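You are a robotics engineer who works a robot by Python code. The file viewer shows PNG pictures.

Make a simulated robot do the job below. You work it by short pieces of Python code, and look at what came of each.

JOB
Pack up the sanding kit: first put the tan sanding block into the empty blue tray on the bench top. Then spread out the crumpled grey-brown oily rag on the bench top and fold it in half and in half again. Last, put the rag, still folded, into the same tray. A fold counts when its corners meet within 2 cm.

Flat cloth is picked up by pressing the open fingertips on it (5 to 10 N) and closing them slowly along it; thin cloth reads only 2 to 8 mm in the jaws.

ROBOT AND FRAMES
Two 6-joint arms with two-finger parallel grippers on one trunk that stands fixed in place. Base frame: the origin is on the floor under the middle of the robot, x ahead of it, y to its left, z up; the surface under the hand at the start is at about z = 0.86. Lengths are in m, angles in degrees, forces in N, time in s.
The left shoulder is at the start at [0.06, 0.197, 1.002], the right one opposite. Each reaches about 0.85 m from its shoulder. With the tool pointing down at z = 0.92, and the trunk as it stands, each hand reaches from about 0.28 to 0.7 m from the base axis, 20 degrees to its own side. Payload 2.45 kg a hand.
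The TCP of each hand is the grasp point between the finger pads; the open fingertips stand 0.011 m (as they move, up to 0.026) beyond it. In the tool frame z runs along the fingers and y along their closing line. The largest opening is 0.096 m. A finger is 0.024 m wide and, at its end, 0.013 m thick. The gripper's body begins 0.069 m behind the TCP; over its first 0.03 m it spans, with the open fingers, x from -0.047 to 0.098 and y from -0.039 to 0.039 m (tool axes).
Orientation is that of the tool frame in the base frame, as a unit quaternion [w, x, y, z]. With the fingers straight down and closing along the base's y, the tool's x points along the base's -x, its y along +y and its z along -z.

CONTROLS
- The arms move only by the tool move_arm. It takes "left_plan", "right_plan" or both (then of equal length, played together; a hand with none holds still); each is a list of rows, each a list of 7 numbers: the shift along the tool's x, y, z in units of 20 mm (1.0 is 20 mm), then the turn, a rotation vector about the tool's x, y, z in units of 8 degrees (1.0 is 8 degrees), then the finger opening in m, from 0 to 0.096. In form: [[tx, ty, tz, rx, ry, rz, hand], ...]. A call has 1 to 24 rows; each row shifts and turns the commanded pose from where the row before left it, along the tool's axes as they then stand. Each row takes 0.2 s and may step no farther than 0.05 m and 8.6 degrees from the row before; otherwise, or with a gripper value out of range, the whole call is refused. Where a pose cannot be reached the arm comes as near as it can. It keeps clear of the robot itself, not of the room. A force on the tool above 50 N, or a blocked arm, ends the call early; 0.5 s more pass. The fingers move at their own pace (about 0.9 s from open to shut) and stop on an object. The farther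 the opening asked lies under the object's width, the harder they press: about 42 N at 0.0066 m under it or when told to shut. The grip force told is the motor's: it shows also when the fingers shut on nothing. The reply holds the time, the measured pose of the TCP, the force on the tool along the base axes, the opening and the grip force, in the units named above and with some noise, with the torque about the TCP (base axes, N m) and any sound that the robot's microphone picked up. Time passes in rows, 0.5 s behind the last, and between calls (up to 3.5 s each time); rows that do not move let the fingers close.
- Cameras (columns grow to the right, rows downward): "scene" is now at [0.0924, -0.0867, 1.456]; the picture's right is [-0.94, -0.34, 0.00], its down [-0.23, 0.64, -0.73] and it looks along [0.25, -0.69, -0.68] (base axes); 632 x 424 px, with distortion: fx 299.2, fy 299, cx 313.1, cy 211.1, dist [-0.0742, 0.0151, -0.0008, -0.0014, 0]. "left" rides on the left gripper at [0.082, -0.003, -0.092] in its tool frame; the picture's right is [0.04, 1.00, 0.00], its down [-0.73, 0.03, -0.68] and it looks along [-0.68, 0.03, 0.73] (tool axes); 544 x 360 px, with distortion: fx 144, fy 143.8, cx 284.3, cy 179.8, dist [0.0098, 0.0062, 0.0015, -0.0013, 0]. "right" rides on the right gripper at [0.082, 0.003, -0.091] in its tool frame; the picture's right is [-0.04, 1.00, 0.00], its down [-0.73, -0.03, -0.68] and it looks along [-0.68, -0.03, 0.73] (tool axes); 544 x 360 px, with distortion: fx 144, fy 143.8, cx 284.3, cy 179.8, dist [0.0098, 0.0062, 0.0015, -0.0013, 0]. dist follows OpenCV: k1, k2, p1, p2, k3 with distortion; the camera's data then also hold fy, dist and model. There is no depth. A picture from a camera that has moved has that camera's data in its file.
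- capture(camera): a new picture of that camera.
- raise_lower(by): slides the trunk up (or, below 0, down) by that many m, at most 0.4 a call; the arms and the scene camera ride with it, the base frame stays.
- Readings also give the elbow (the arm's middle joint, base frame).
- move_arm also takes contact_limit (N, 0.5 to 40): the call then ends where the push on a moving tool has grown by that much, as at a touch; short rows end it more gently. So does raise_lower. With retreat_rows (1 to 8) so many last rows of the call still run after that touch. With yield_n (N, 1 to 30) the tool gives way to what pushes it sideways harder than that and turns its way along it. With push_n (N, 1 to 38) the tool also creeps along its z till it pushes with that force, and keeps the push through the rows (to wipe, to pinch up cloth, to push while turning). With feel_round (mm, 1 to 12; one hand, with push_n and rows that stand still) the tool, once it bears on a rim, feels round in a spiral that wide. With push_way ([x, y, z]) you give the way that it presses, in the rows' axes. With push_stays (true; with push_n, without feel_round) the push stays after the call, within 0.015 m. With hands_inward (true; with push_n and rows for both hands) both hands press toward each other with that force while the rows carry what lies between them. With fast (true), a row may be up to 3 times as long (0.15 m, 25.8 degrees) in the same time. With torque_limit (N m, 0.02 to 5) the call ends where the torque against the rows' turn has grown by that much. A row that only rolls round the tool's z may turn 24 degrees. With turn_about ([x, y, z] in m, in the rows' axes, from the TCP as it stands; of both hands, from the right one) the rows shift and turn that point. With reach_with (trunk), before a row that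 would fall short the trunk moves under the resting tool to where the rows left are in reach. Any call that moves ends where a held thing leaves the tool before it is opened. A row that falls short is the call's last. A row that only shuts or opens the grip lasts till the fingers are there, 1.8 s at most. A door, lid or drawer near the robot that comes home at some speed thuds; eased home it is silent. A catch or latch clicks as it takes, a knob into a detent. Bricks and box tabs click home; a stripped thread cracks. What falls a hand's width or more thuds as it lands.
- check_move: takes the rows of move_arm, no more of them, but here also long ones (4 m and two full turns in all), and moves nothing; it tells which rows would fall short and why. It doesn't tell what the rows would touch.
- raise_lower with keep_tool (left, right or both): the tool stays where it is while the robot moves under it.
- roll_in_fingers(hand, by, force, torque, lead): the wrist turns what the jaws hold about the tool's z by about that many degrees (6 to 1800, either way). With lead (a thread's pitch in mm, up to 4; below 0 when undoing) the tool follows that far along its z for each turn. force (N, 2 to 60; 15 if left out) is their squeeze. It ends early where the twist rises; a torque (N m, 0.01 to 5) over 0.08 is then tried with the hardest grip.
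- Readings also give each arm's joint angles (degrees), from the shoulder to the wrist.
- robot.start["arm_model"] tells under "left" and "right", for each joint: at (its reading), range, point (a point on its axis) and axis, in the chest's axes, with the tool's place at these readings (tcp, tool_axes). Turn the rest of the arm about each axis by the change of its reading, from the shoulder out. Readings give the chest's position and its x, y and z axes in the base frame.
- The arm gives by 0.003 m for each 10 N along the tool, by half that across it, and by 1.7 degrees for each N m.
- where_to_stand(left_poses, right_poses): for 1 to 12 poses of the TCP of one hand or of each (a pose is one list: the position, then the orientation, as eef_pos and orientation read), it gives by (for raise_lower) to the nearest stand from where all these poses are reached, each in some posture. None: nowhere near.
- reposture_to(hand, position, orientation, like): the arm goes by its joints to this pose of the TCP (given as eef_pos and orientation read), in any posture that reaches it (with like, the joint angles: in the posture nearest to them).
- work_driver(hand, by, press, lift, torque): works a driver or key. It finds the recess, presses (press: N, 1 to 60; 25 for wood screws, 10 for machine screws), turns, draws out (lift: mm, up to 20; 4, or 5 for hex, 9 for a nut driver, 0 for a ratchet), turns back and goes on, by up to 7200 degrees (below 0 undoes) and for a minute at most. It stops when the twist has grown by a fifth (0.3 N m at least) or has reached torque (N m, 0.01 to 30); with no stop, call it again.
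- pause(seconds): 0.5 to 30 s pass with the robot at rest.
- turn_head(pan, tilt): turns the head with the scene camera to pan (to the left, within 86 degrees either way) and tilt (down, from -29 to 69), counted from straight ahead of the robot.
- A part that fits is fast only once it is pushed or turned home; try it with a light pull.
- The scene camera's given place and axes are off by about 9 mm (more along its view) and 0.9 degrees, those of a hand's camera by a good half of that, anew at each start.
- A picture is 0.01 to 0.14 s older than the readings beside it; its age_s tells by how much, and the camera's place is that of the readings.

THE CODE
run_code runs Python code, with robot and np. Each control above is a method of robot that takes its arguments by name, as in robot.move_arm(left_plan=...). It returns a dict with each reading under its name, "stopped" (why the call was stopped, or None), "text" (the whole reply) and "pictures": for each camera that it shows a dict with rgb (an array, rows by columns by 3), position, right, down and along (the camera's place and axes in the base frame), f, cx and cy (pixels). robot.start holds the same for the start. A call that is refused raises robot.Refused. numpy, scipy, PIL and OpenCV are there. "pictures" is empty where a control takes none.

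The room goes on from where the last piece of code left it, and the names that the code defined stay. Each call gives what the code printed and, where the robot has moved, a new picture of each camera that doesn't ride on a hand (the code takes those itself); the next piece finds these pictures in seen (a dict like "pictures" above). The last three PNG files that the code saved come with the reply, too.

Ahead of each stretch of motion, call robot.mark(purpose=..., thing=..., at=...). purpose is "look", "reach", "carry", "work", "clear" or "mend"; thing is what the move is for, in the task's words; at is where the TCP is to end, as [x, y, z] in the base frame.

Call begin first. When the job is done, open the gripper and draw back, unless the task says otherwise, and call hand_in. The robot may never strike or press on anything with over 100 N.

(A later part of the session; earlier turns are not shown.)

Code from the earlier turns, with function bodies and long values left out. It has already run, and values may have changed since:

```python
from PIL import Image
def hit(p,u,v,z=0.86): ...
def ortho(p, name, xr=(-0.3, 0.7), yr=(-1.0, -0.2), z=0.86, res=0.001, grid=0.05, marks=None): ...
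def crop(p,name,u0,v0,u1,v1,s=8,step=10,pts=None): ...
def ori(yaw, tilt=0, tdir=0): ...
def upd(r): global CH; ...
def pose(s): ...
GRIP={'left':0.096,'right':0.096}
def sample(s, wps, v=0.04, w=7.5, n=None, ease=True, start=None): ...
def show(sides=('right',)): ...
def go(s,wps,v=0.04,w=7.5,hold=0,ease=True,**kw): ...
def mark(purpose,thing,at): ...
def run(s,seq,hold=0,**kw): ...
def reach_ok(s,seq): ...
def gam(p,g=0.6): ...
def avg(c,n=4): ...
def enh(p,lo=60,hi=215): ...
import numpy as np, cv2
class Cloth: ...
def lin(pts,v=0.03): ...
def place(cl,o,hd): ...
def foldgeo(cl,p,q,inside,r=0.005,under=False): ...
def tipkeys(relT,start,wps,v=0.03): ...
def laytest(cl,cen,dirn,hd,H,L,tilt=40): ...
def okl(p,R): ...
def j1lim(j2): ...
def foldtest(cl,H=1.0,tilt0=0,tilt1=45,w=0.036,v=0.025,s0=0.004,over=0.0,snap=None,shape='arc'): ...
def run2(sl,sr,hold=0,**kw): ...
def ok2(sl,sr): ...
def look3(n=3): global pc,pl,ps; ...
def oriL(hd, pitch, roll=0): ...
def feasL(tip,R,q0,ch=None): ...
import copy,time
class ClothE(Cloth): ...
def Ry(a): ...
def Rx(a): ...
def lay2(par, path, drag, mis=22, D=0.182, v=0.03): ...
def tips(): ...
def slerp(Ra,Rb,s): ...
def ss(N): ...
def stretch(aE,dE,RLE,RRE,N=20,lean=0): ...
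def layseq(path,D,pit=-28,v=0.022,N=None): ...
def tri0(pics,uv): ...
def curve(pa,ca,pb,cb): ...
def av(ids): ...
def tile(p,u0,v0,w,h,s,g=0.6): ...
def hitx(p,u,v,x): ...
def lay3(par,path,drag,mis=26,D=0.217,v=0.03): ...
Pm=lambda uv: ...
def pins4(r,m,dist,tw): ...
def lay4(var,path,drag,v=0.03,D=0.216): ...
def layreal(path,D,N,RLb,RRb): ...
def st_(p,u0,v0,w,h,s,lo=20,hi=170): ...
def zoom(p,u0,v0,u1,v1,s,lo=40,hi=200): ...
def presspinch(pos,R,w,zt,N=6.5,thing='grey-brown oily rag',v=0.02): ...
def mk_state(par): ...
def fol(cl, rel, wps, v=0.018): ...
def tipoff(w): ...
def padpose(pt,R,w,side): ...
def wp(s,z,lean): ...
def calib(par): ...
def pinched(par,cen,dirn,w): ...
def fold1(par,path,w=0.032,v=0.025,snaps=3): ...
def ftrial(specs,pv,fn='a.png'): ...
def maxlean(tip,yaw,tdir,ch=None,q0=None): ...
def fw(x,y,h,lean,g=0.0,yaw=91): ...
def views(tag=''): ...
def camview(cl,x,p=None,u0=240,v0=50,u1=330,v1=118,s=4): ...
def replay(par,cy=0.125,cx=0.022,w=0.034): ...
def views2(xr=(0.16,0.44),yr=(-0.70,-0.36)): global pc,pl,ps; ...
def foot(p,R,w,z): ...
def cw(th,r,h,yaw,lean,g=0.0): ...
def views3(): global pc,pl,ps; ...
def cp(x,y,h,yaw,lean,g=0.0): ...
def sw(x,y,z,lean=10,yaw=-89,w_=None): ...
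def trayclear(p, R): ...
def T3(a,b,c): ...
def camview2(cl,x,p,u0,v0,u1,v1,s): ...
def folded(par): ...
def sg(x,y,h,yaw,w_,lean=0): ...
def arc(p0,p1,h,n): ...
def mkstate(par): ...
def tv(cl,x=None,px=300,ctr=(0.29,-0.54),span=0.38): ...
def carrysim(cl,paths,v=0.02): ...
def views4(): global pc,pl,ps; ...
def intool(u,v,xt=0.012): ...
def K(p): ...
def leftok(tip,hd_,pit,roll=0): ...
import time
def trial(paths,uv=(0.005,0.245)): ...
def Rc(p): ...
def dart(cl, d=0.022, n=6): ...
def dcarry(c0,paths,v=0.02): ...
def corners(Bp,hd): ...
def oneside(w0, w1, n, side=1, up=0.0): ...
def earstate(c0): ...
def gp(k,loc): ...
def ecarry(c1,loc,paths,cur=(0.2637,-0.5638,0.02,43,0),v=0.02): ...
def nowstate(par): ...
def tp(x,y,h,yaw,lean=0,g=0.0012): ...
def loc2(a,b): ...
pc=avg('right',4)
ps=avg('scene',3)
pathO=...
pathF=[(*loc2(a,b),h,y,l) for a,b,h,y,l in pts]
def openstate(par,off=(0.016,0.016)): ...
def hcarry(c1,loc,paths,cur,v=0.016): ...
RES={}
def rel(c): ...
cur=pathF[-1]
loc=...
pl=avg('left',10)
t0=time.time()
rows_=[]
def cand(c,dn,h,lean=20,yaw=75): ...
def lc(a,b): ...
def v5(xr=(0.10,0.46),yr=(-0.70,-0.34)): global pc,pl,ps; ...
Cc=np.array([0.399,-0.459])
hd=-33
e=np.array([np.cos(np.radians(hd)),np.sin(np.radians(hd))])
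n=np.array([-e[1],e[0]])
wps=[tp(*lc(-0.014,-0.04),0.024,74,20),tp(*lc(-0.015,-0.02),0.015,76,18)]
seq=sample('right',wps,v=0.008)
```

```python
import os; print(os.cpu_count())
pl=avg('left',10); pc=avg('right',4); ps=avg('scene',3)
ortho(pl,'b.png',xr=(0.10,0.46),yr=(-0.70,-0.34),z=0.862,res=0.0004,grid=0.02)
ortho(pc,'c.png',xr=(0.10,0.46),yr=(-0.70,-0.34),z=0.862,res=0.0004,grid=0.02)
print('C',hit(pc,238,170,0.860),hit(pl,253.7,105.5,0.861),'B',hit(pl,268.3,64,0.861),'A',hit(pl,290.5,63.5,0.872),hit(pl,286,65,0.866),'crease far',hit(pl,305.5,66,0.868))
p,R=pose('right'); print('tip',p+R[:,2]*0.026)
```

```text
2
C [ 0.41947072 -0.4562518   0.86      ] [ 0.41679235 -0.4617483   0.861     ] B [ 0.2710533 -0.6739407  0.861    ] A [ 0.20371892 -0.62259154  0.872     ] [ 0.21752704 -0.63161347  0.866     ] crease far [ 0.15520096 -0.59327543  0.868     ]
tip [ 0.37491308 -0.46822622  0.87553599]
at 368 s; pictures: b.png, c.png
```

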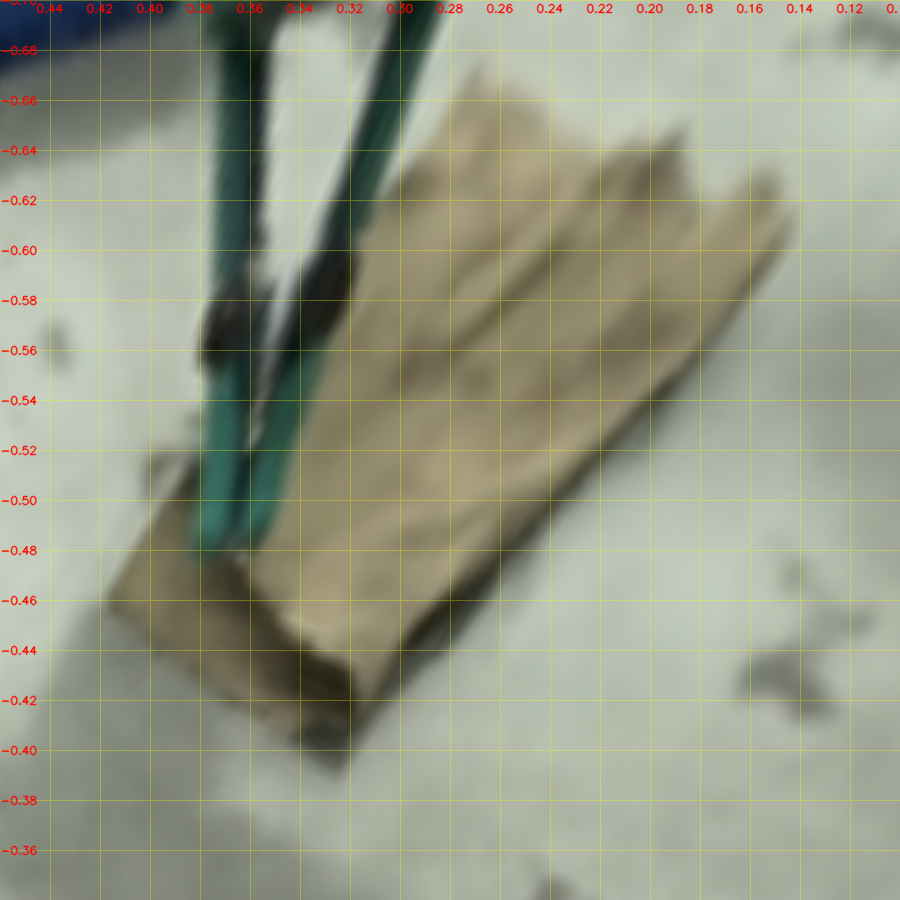

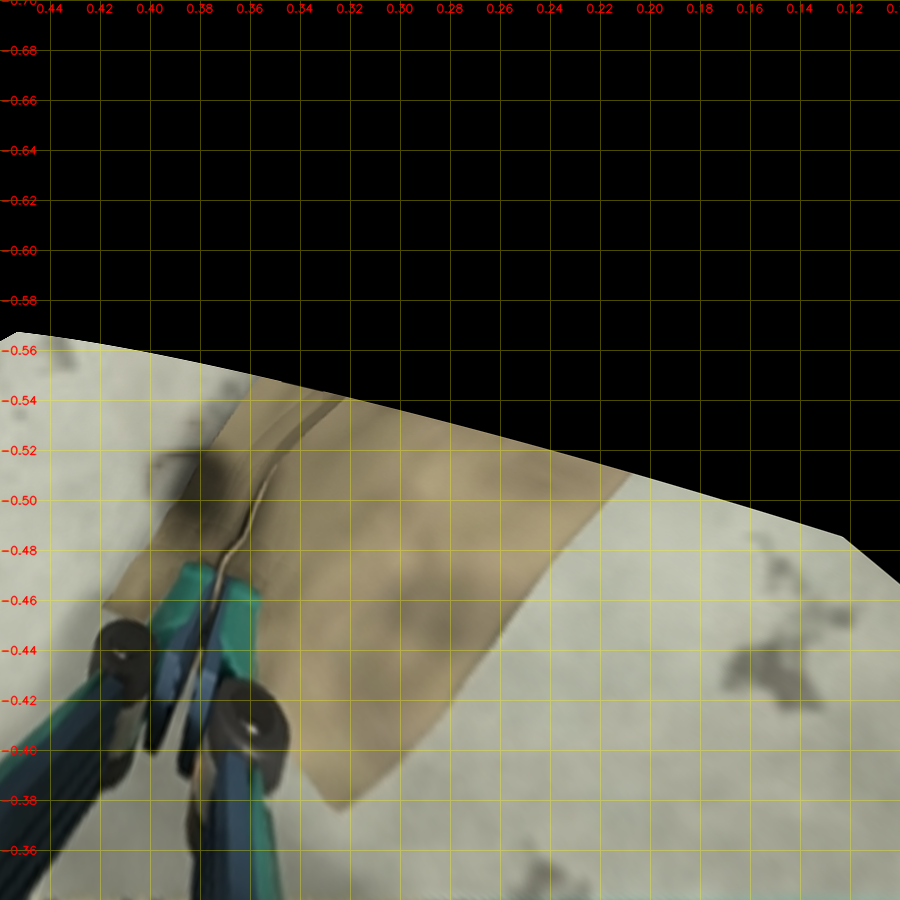

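```python
path2=[(0.3256,-0.475,0.04,80,16),(0.349,-0.487,0.03,75,20)]; path3=[(0.3655,-0.485,0.024,74,20),(0.375,-0.468,0.015,76,18)]
T1=np.array([[0.155,-0.595],[0.26,-0.668],[0.394,-0.457]]); T3_=np.array([[0.21,-0.626],[0.274,-0.668],[0.418,-0.458]])
rng=np.random.default_rng(1); FIT=[]; t0=time.time()
def replayD(par,off):
    c1,loc_=openstate(par,off); c,st=hcarry(c1,loc_,[pathF],pathO[-1],v=0.018); k1=c.corners()[:3,:2].copy()
    c,st=hcarry(c,loc_,[path2,path3],pathF[-1],v=0.014); k3=c.corners()[:3,:2]
    return np.sqrt((np.r_[k1-T1,k3-T3_]**2).sum(1).mean()),c,k1,k3
def scan(T):
    t0=time.time()
    while time.time()-t0<T:
        par=dict(N=int(rng.choice([9,10,11,12])),c=float(rng.uniform(0.015,0.026)),k=float(rng.choice([15,30,60])),mu=float(rng.uniform(0.3,1.1)),mus=float(rng.uniform(0.35,0.7)),diag=int(rng.integers(2)))
        off=(float(rng.uniform(0.014,0.02)),float(rng.uniform(0.014,0.022)))
        try: err,c,k1,k3=replayD(par,off)
        except Exception as ex_: continue
        FIT.append((err,par,off,c,k1,k3))
scan(100)
FIT.sort(key=lambda x:x[0]); print(len(FIT))
for f_ in FIT[:8]: print(round(f_[0],4),{k:round(v,3) for k,v in f_[1].items()},np.round(f_[2],3),f_[4].round(3).tolist(),f_[5].round(3).tolist())
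Image.fromarray(np.hstack([tv(f_[3],ctr=(0.28,-0.52),px=280) for f_ in FIT[:5]])).save('a.png')
```

```text
18
0.0201 {'N': 10, 'c': 0.021, 'k': 60.0, 'mu': 0.418, 'mus': 0.637, 'diag': 1} [0.018 0.02 ] [[0.156, -0.608], [0.259, -0.681], [0.405, -0.478]] [[0.209, -0.607], [0.257, -0.673], [0.424, -0.487]]
0.0224 {'N': 9, 'c': 0.019, 'k': 60.0, 'mu': 0.735, 'mus': 0.419, 'diag': 1} [0.015 0.016] [[0.163, -0.588], [0.265, -0.684], [0.397, -0.472]] [[0.241, -0.602], [0.263, -0.681], [0.403, -0.474]]
0.0261 {'N': 12, 'c': 0.02, 'k': 30.0, 'mu': 0.306, 'mus': 0.576, 'diag': 0} [0.018 0.021] [[0.171, -0.629], [0.262, -0.674], [0.4, -0.465]] [[0.244, -0.655], [0.26, -0.669], [0.421, -0.478]]
0.0271 {'N': 10, 'c': 0.018, 'k': 30.0, 'mu': 0.429, 'mus': 0.689, 'diag': 0} [0.015 0.019] [[0.166, -0.627], [0.261, -0.679], [0.4, -0.471]] [[0.242, -0.656], [0.259, -0.675], [0.421, -0.484]]
0.0277 {'N': 10, 'c': 0.025, 'k': 30.0, 'mu': 0.415, 'mus': 0.682, 'diag': 0} [0.017 0.021] [[0.171, -0.627], [0.26, -0.678], [0.406, -0.474]] [[0.243, -0.654], [0.26, -0.673], [0.424, -0.484]]
0.0295 {'N': 11, 'c': 0.019, 'k': 15.0, 'mu': 0.305, 'mus': 0.442, 'diag': 1} [0.015 0.019] [[0.145, -0.603], [0.257, -0.683], [0.412, -0.486]] [[0.223, -0.644], [0.253, -0.68], [0.432, -0.506]]
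0.0355 {'N': 12, 'c': 0.016, 'k': 60.0, 'mu': 0.432, 'mus': 0.481, 'diag': 1} [0.016 0.02 ] [[0.136, -0.581], [0.257, -0.68], [0.407, -0.48]] [[0.194, -0.571], [0.259, -0.674], [0.442, -0.503]]
0.0367 {'N': 10, 'c': 0.02, 'k': 30.0, 'mu': 0.322, 'mus': 0.614, 'diag': 1} [0.017 0.017] [[0.141, -0.597], [0.261, -0.683], [0.408, -0.48]] [[0.175, -0.573], [0.269, -0.678], [0.447, -0.502]]
at 368 s; pictures: a.png
```

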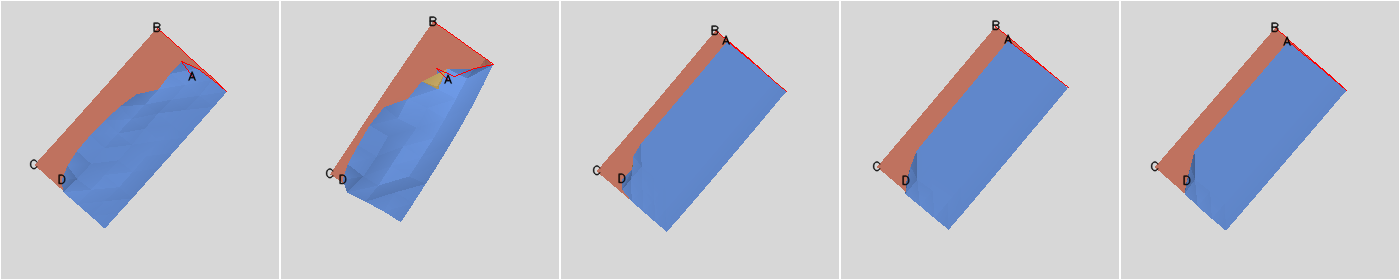

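```python
mark('clear','grey-brown oily rag',[0.397,-0.474,0.921])
rows=[[0,-0.2,-0.05,0,0,0,0.009],[0,-0.2,-0.05,0,0,0,0.018],[0,0,0,0,0,0,0.018],[0,0,0,0,0,0,0.018]]
r=upd(robot.move_arm(right_plan=rows)); GRIP['right']=0.018; show()
pc=avg('right',3); crop(gam(pc,0.7),'a.png',220,90,350,210,s=8,step=10)
p,R=pose('right')
r=go('right',[(p+np.array([0.004,-0.002,0.02]),R,0.018)],v=0.008)
pc=avg('right',3); crop(gam(pc,0.7),'c.png',200,60,380,210,s=6,step=10)
pl=avg('left',5); crop(enh(pl,20,215),'b.png',240,50,330,118,s=12,step=5)
```

```text
right p [ 0.3913 -0.4724  0.9003] z [-0.31  0.08 -0.95] y [-0.92  0.23  0.32] F [-0.6, 0.1, -0.4] w 0.0176 gf 0.0 q [30.7, 27.5, 0.0, 85.2, -22.6, 76.6, -96.5]
t 369.1 stopped None chest z 1.0003 ["right joints allow a turn about the tool's z of: [260.0, -70.0]"]
right p [ 0.3946 -0.475   0.9202] z [-0.31  0.08 -0.95] y [-0.92  0.23  0.32] F [-0.3, 0.4, 0.5] w 0.0176 gf 0.1 q [30.0, 26.8, 0.0, 82.4, -22.2, 80.1, -97.2]
t 370.4 stopped None chest z 1.0003 ["right joints allow a turn about the tool's z of: [270.0, -70.0]"]
at 370 s; pictures: scene, a.png, c.png, b.png
```

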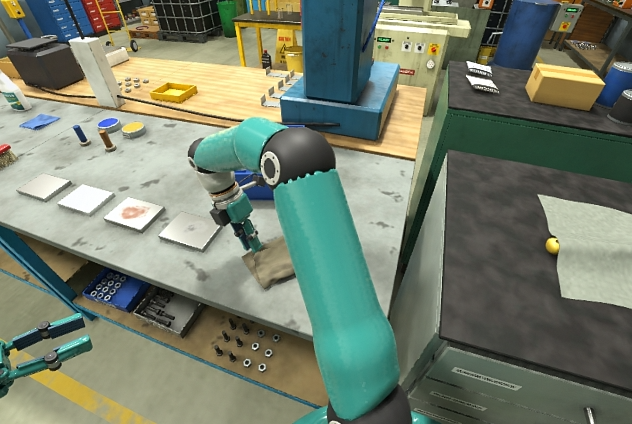

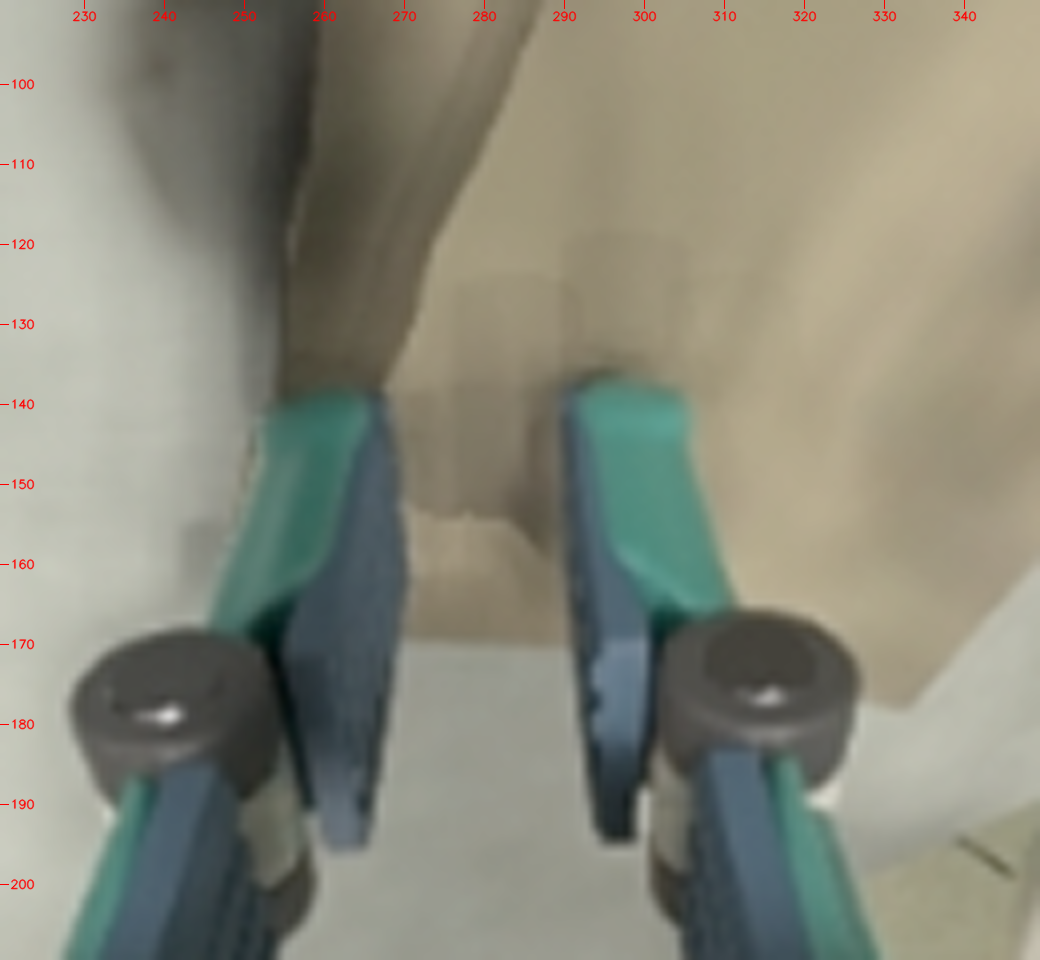

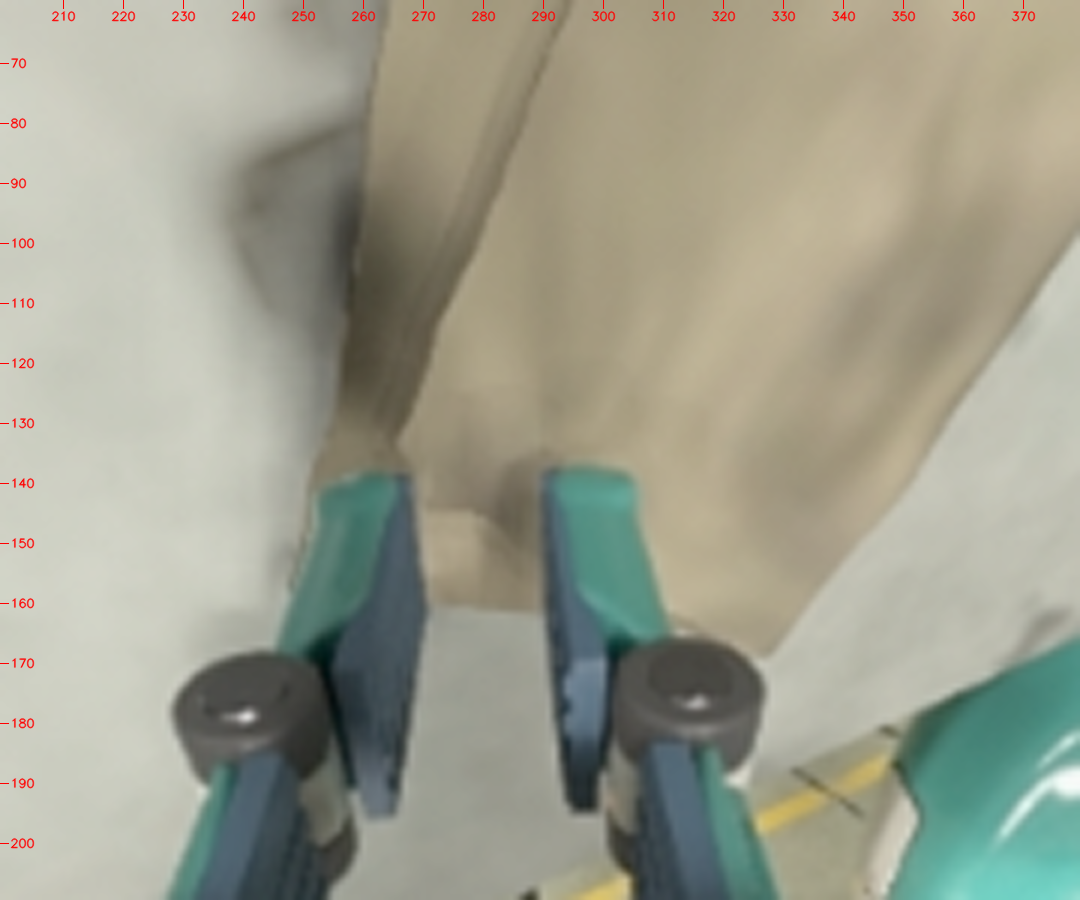

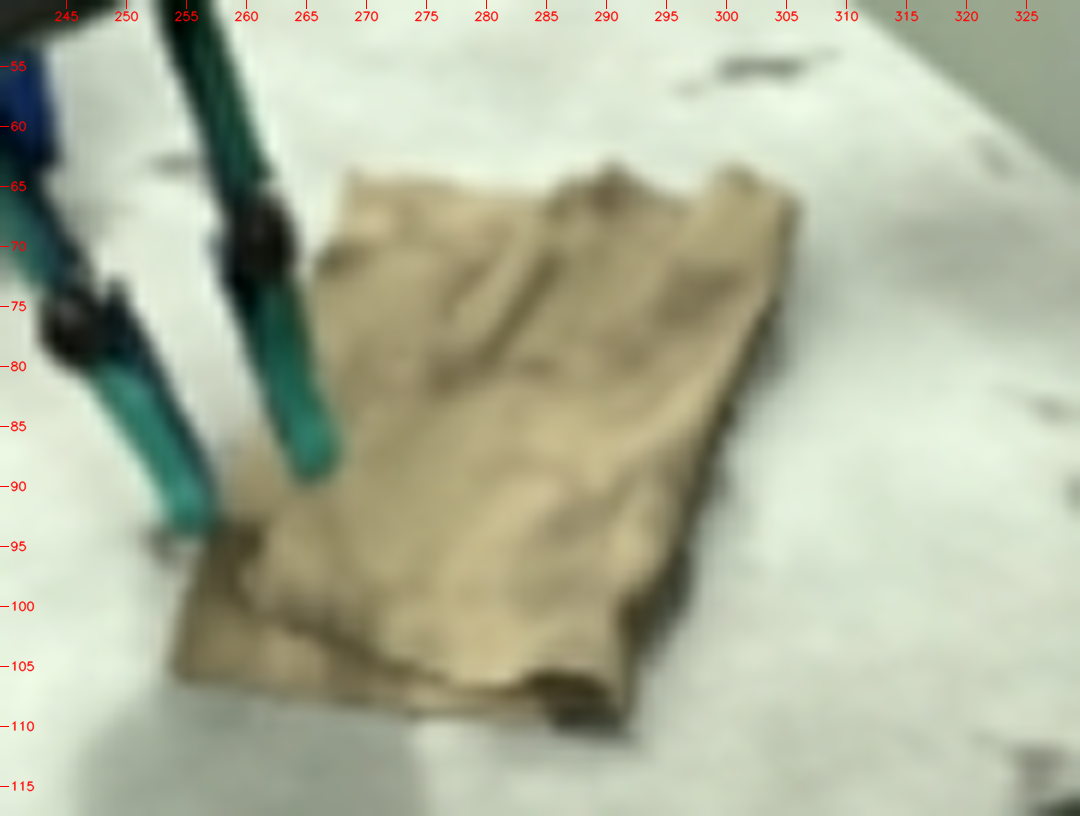

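```python
print('D',hit(pl,259.5,99.5,0.866))
R=ori(54); tg=np.array([0.222,-0.628,0.8605+0.035+0.0238])
mark('reach','grey-brown oily rag',tg)
r=go('right',[((0.31,-0.55,0.93),ori(65,9,155),0.03),(tg,R,0.04)],v=0.03)
pc=avg('right',4); crop(gam(pc,0.7),'c.png',170,60,410,260,s=5,step=10)
pl=avg('left',5); crop(enh(pl,20,215),'b.png',240,45,330,118,s=12,step=5)
ps=avg('scene',2); ortho(ps,'a.png',xr=(0.10,0.46),yr=(-0.70,-0.34),z=0.862,res=0.0004,grid=0.02);
```

```text
D [ 0.39242632 -0.47434498  0.866     ]
right p [ 0.2243 -0.6273  0.918 ] z [ 0.01 -0.   -1.  ] y [-0.81  0.58 -0.01] F [-0.3, 0.2, -0.3] w 0.0393 gf 0.1 q [65.7, 12.4, 0.0, 92.8, -9.4, 56.4, -116.2]
t 372.8 stopped None chest z 1.0003 ["right joints allow a turn about the tool's z of: [280.0, -50.0]"]
at 373 s; pictures: scene, c.png, b.png, a.png
```

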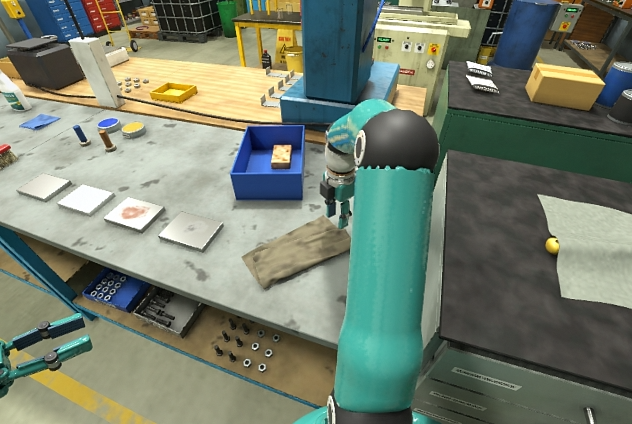

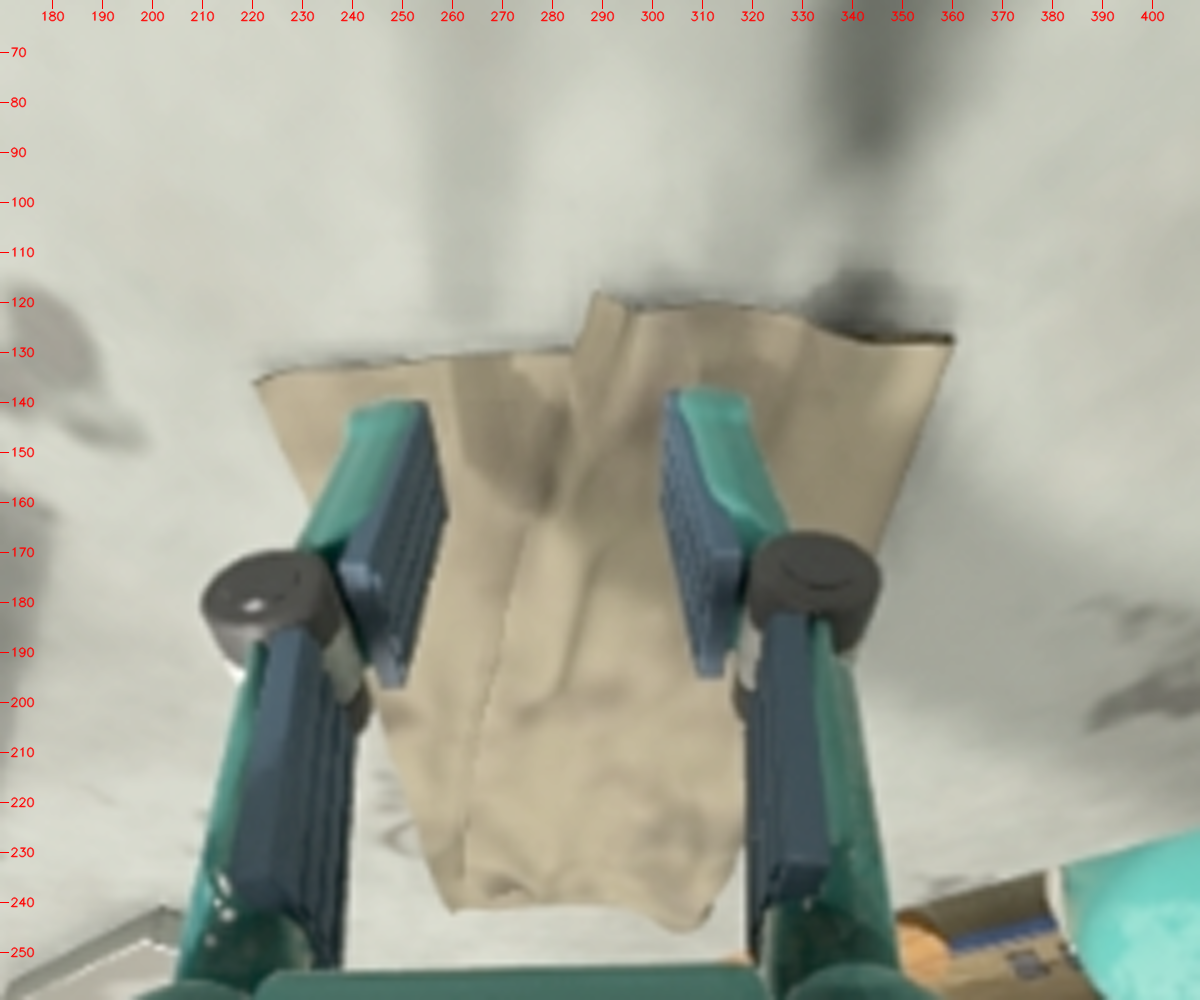

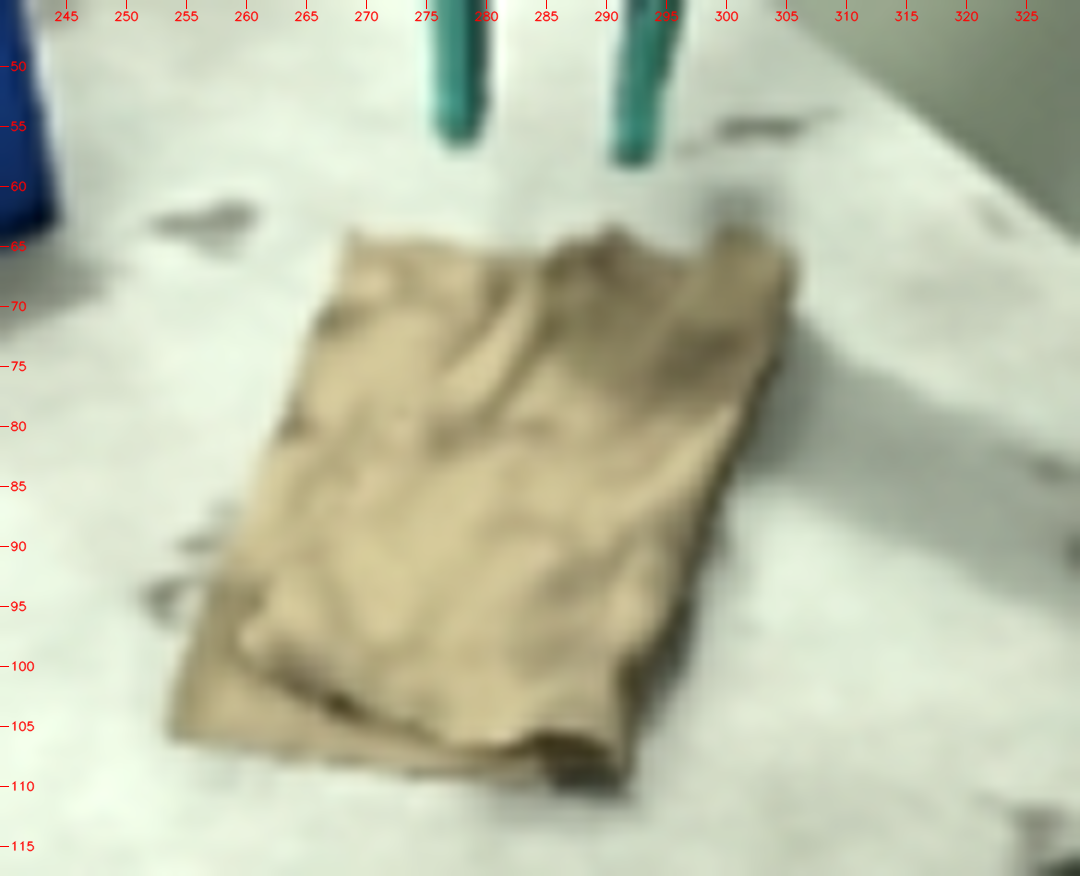

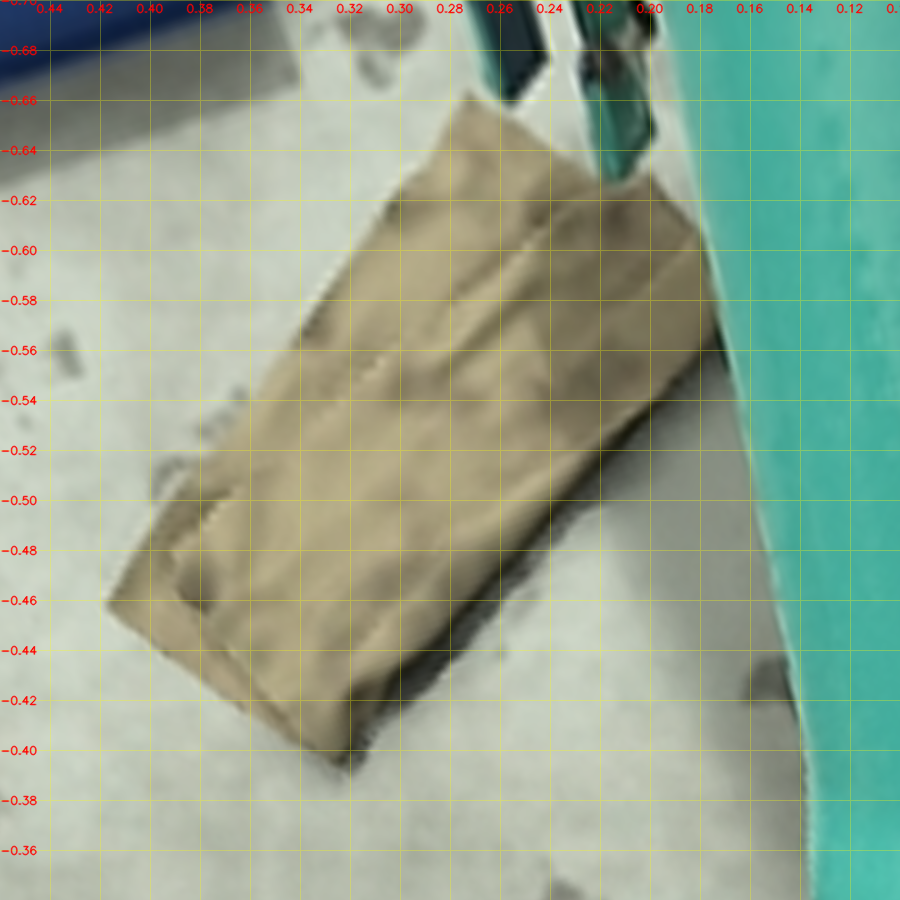

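```python
pc=avg('right',12); crop(enh(pc,50,200),'c.png',255,105,345,185,s=12,step=5)
ps=avg('scene',4)
print('A',T3((289,118),None,(286.3,64.5)),hit(pc,289,118,0.861),'ridge',T3((294.5,121),None,(290.5,63.3)),'B',T3((220.5,136),None,(268.5,63.7)),hit(pc,220.5,136,0.859),'creasefar',T3((360,128),None,(305.8,66)))
print('C',hit(pc,260,242,0.859),'D',hit(pc,262,236,0.864))
t0=time.time(); rows_=[]
def obl(par):
    c=Cloth(S=0.232,S2=0.25,**par); hd=-35; e=np.array([np.cos(np.radians(hd)),np.sin(np.radians(hd))]); n=np.array([-e[1],e[0]]); B_=np.array([0.274,-0.665])
    place(c,B_-0.232*e,hd); foldgeo(c,B_-0.147*e,B_+0.25*n-0.116*e,B_,r=0.006); c.settle(0.3); return c,e,n
OB={}
for nm,par in dict(b=dict(N=11,c=0.022,k=15,mu=0.6,mus=0.6,diag=1),e=dict(N=11,c=0.018,k=60,mu=0.5,mus=0.5,diag=1),m=dict(N=10,c=0.021,k=60,mu=0.6,mus=0.6,diag=1),p=dict(N=12,c=0.02,k=30,mu=0.8,mus=0.55,diag=0),q=dict(N=9,c=0.019,k=60,mu=0.75,mus=0.45,diag=1),r=dict(N=13,c=0.02,k=30,mu=0.9,mus=0.5,diag=1)).items():
    OB[nm]=obl(par); print(nm,rel(OB[nm][0]))
Image.fromarray(np.hstack([tv(v[0],ctr=(0.28,-0.52),px=230) for v in OB.values()])).save('a.png')
```

```text
A ([0.21, -0.638, 0.864], np.float64(0.0026)) [ 0.20780609 -0.63614589  0.861     ] ridge ([0.201, -0.632, 0.869], np.float64(0.0028)) B ([0.273, -0.666, 0.865], np.float64(0.0005)) [ 0.2768547  -0.66497562  0.859     ] creasefar ([0.158, -0.589, 0.87], np.float64(0.0009))
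C [ 0.42226951 -0.45580683  0.859     ] D [ 0.39139824 -0.48089863  0.864     ]
b hd -35 C [ 0.417 -0.46 ] A-B (-0.068,-0.015) D-C (-0.012,-0.022)
e hd -35 C [ 0.416 -0.46 ] A-B (-0.068,-0.014) D-C (-0.013,-0.021)
m hd -35 C [ 0.417 -0.462] A-B (-0.072,-0.011) D-C (-0.026,-0.014)
p hd -35 C [ 0.417 -0.46 ] A-B (-0.072,-0.018) D-C (-0.013,-0.025)
q hd -35 C [ 0.416 -0.46 ] A-B (-0.061,-0.012) D-C (-0.014,-0.017)
r hd -35 C [ 0.417 -0.46 ] A-B (-0.072,-0.016) D-C (-0.013,-0.023)
at 373 s; pictures: c.png, a.png
```

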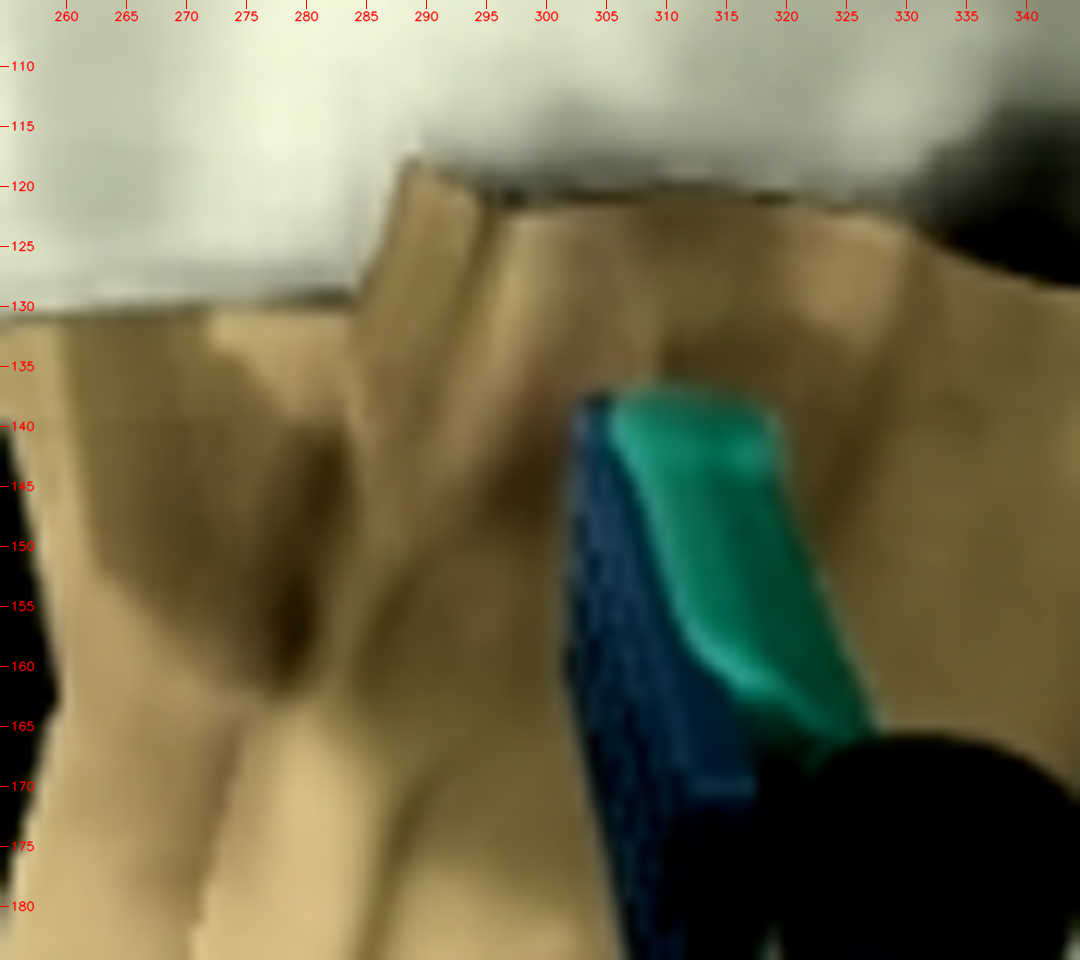

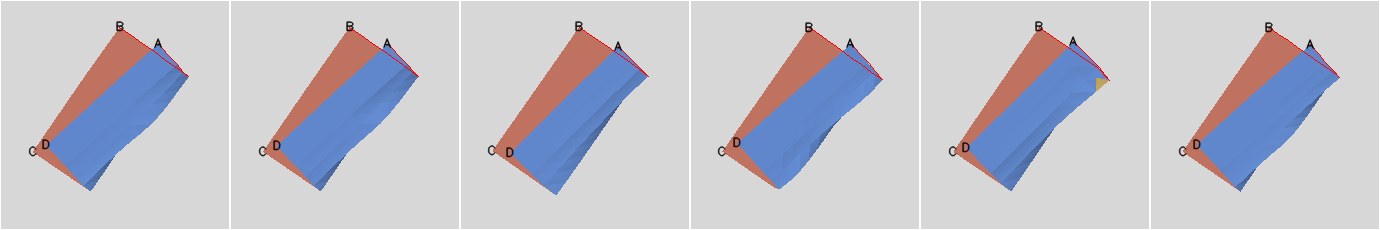

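```python
def pullA(nm,v0,dn,h,over=0.0):
    c0_,e,n=OB[nm]; c=copy.deepcopy(c0_); X=c.pin([(0.012,v0-0.01),(0.012,v0+0.01)]); g=X.mean(0); off=X-g; c.last=None
    B_=c.corners()[1][:2]; a0=(g[:2]-B_)@e; b0=(g[:2]-B_)@n
    f=lambda a,b,h_:(*(B_+a*e+b*n),h_)
    a1=-0.012+over
    Kk=lin([list(g),f(a0+0.2*(a1-a0),v0+dn*0.6,h),f(a0+0.8*(a1-a0),v0+dn,h*0.8),f(a1,v0,0.012)],0.012)
    # pins keep parallel to the front edge
    L=0.01; ks=[k+np.outer([-L,L],np.r_[n,0])*min(1,i/3)+off*(1-min(1,i/3)) for i,k in enumerate(Kk)]
    c.follow(ks); c.settle(0.1,ks[-1]); c.release(0.2); return c
t0=time.time()
for nm in 'bepq':
    for v0,dn,h in [(0.014,0,0.025),(0.014,0.02,0.035),(0.06,0,0.025),(0.06,0,0.05),(0.11,0,0.03)]:
        print(nm,v0,dn,h,rel(pullA(nm,v0,dn,h)),round(time.time()-t0))
```

```text
b 0.014 0 0.025 hd -34 C [ 0.417 -0.459] A-B (-0.001,-0.001) D-C (-0.000,-0.002) 3
b 0.014 0.02 0.035 hd -35 C [ 0.417 -0.46 ] A-B (-0.001,-0.001) D-C (0.001,-0.002) 6
b 0.06 0 0.025 hd -34 C [ 0.417 -0.46 ] A-B (-0.001,-0.001) D-C (0.000,-0.002) 9
b 0.06 0 0.05 hd -35 C [ 0.417 -0.46 ] A-B (-0.000,-0.001) D-C (0.000,-0.002) 12
b 0.11 0 0.03 hd -35 C [ 0.417 -0.46 ] A-B (-0.000,0.000) D-C (0.000,-0.001) 15
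e 0.014 0 0.025 hd -22 C [ 0.413 -0.452] A-B (-0.047,0.000) D-C (-0.047,0.000) 17
e 0.014 0.02 0.035 hd -35 C [ 0.417 -0.461] A-B (-0.000,-0.000) D-C (-0.000,-0.000) 22
e 0.06 0 0.025 hd -35 C [ 0.417 -0.46 ] A-B (-0.000,-0.000) D-C (-0.000,-0.000) 25
e 0.06 0 0.05 hd -35 C [ 0.416 -0.462] A-B (-0.027,0.034) D-C (-0.000,-0.000) 28
e 0.11 0 0.03 hd -35 C [ 0.417 -0.461] A-B (-0.000,-0.000) D-C (-0.000,-0.000) 31
p 0.014 0 0.025 hd -29 C [ 0.416 -0.456] A-B (-0.022,-0.001) D-C (-0.021,-0.001) 34
p 0.014 0.02 0.035 hd -35 C [ 0.418 -0.46 ] A-B (-0.003,0.001) D-C (-0.009,0.001) 39
p 0.06 0 0.025 hd -34 C [ 0.418 -0.46 ] A-B (-0.005,0.001) D-C (-0.010,0.000) 43
p 0.06 0 0.05 hd -35 C [ 0.418 -0.46 ] A-B (-0.000,-0.001) D-C (-0.000,-0.001) 47
p 0.11 0 0.03 hd -35 C [ 0.418 -0.461] A-B (-0.000,-0.000) D-C (-0.001,-0.001) 50
q 0.014 0 0.025 hd -35 C [ 0.416 -0.46 ] A-B (-0.000,-0.000) D-C (-0.000,-0.001) 52
q 0.014 0.02 0.035 hd -34 C [ 0.416 -0.459] A-B (-0.000,-0.000) D-C (-0.000,-0.000) 54
q 0.06 0 0.025 hd -35 C [ 0.416 -0.46 ] A-B (-0.000,-0.000) D-C (-0.000,-0.000) 55
q 0.06 0 0.05 hd -35 C [ 0.416 -0.461] A-B (-0.031,0.029) D-C (-0.000,-0.000) 57
q 0.11 0 0.03 hd -35 C [ 0.416 -0.46 ] A-B (-0.000,0.000) D-C (-0.000,-0.000) 59
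at 373 s; pictures: none, as the robot has not moved
```

```python
w=0.036; R=ori(48,1.0,138); c=np.array([0.2105,-0.6195])
tg=np.r_[c,0.8648+tipoff(w)]
mark('reach','grey-brown oily rag',tg)
r=go('right',[(tg+[0,0,0.008],R,w),(tg,R,w)],v=0.009)
p,R=pose('right'); print([ (p+R[:,1]*s*w/2+R[:,2]*tipoff(w)).round(4) for s in (-1,1)])
pc=avg('right',4); crop(gam(pc,0.7),'c.png',215,95,355,205,s=8,step=10)
```

```text
right p [ 0.21   -0.621   0.8888] z [-0.02  0.02 -1.  ] y [-0.74  0.67  0.02] F [-0.3, -0.2, -0.1] w 0.0362 gf 0.1 q [67.4, 13.8, 0.0, 96.6, -10.1, 52.5, -110.1]
t 374.3 stopped None chest z 1.0003 ["right joints allow a turn about the tool's z of: [280.0, -60.0]"]
[array([ 0.223 , -0.6327,  0.8642]), array([ 0.1963, -0.6085,  0.865 ])]
at 374 s; pictures: scene, c.png
```

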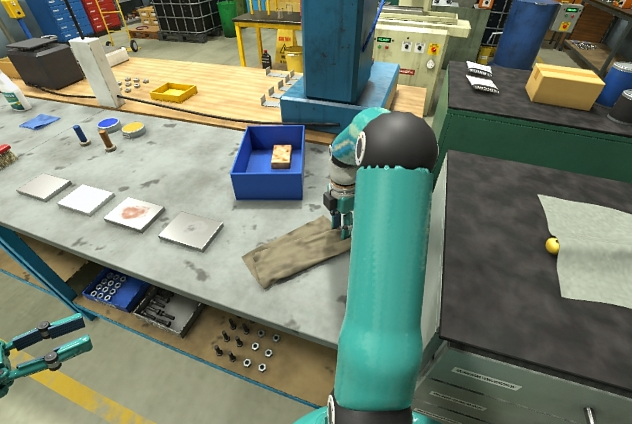

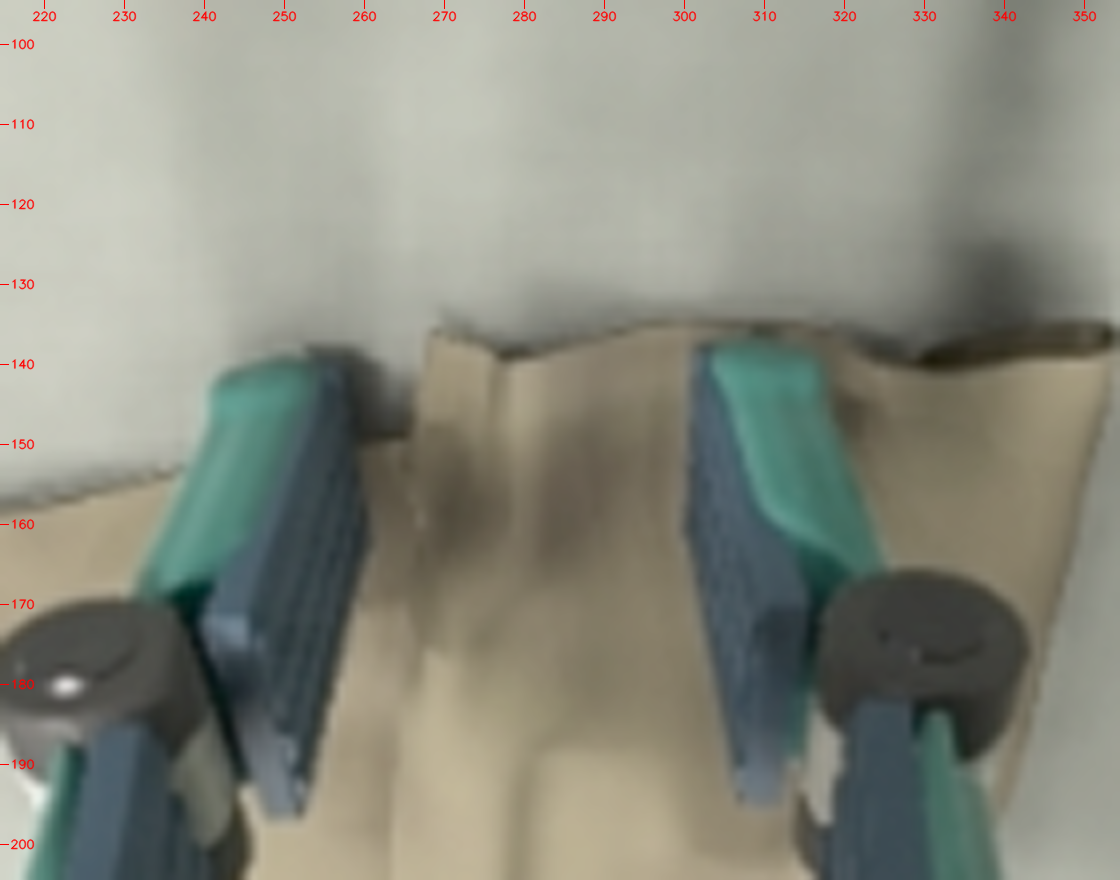

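```python
ws_=[0.030,0.024,0.018,0.013,0.0085,0.0045]
rows=[[0,0.002/6/0.02,-0.0013/6/0.02,0,0,0,g] for g in ws_]+[[0,0,0,0,0,0,0.0045]]*2
r=upd(robot.move_arm(right_plan=rows)); GRIP['right']=0.0045; show()
w=0.004; p,R=pose('right'); print([ (p+R[:,1]*s*w/2+R[:,2]*tipoff(w)).round(4) for s in (-1,1)])
pc=avg('right',6); crop(enh(pc,20,195),'c.png',235,115,325,205,s=11,step=5)
pl=avg('left',5); crop(enh(pl,20,215),'b.png',240,45,330,118,s=12,step=5)
```

```text
right p [ 0.2085 -0.6188  0.8893] z [-0.02  0.01 -1.  ] y [-0.74  0.67  0.02] F [0.0, 0.2, -0.1] w 0.003 gf 17.2 q [67.3, 13.5, 0.0, 97.1, -10.3, 52.4, -109.8]
t 386.3 stopped None chest z 1.0003 ["right joints allow a turn about the tool's z of: [280.0, -60.0]"]
[array([ 0.2095, -0.6198,  0.8634]), array([ 0.2066, -0.6171,  0.8635])]
at 386 s; pictures: scene, c.png, b.png
```

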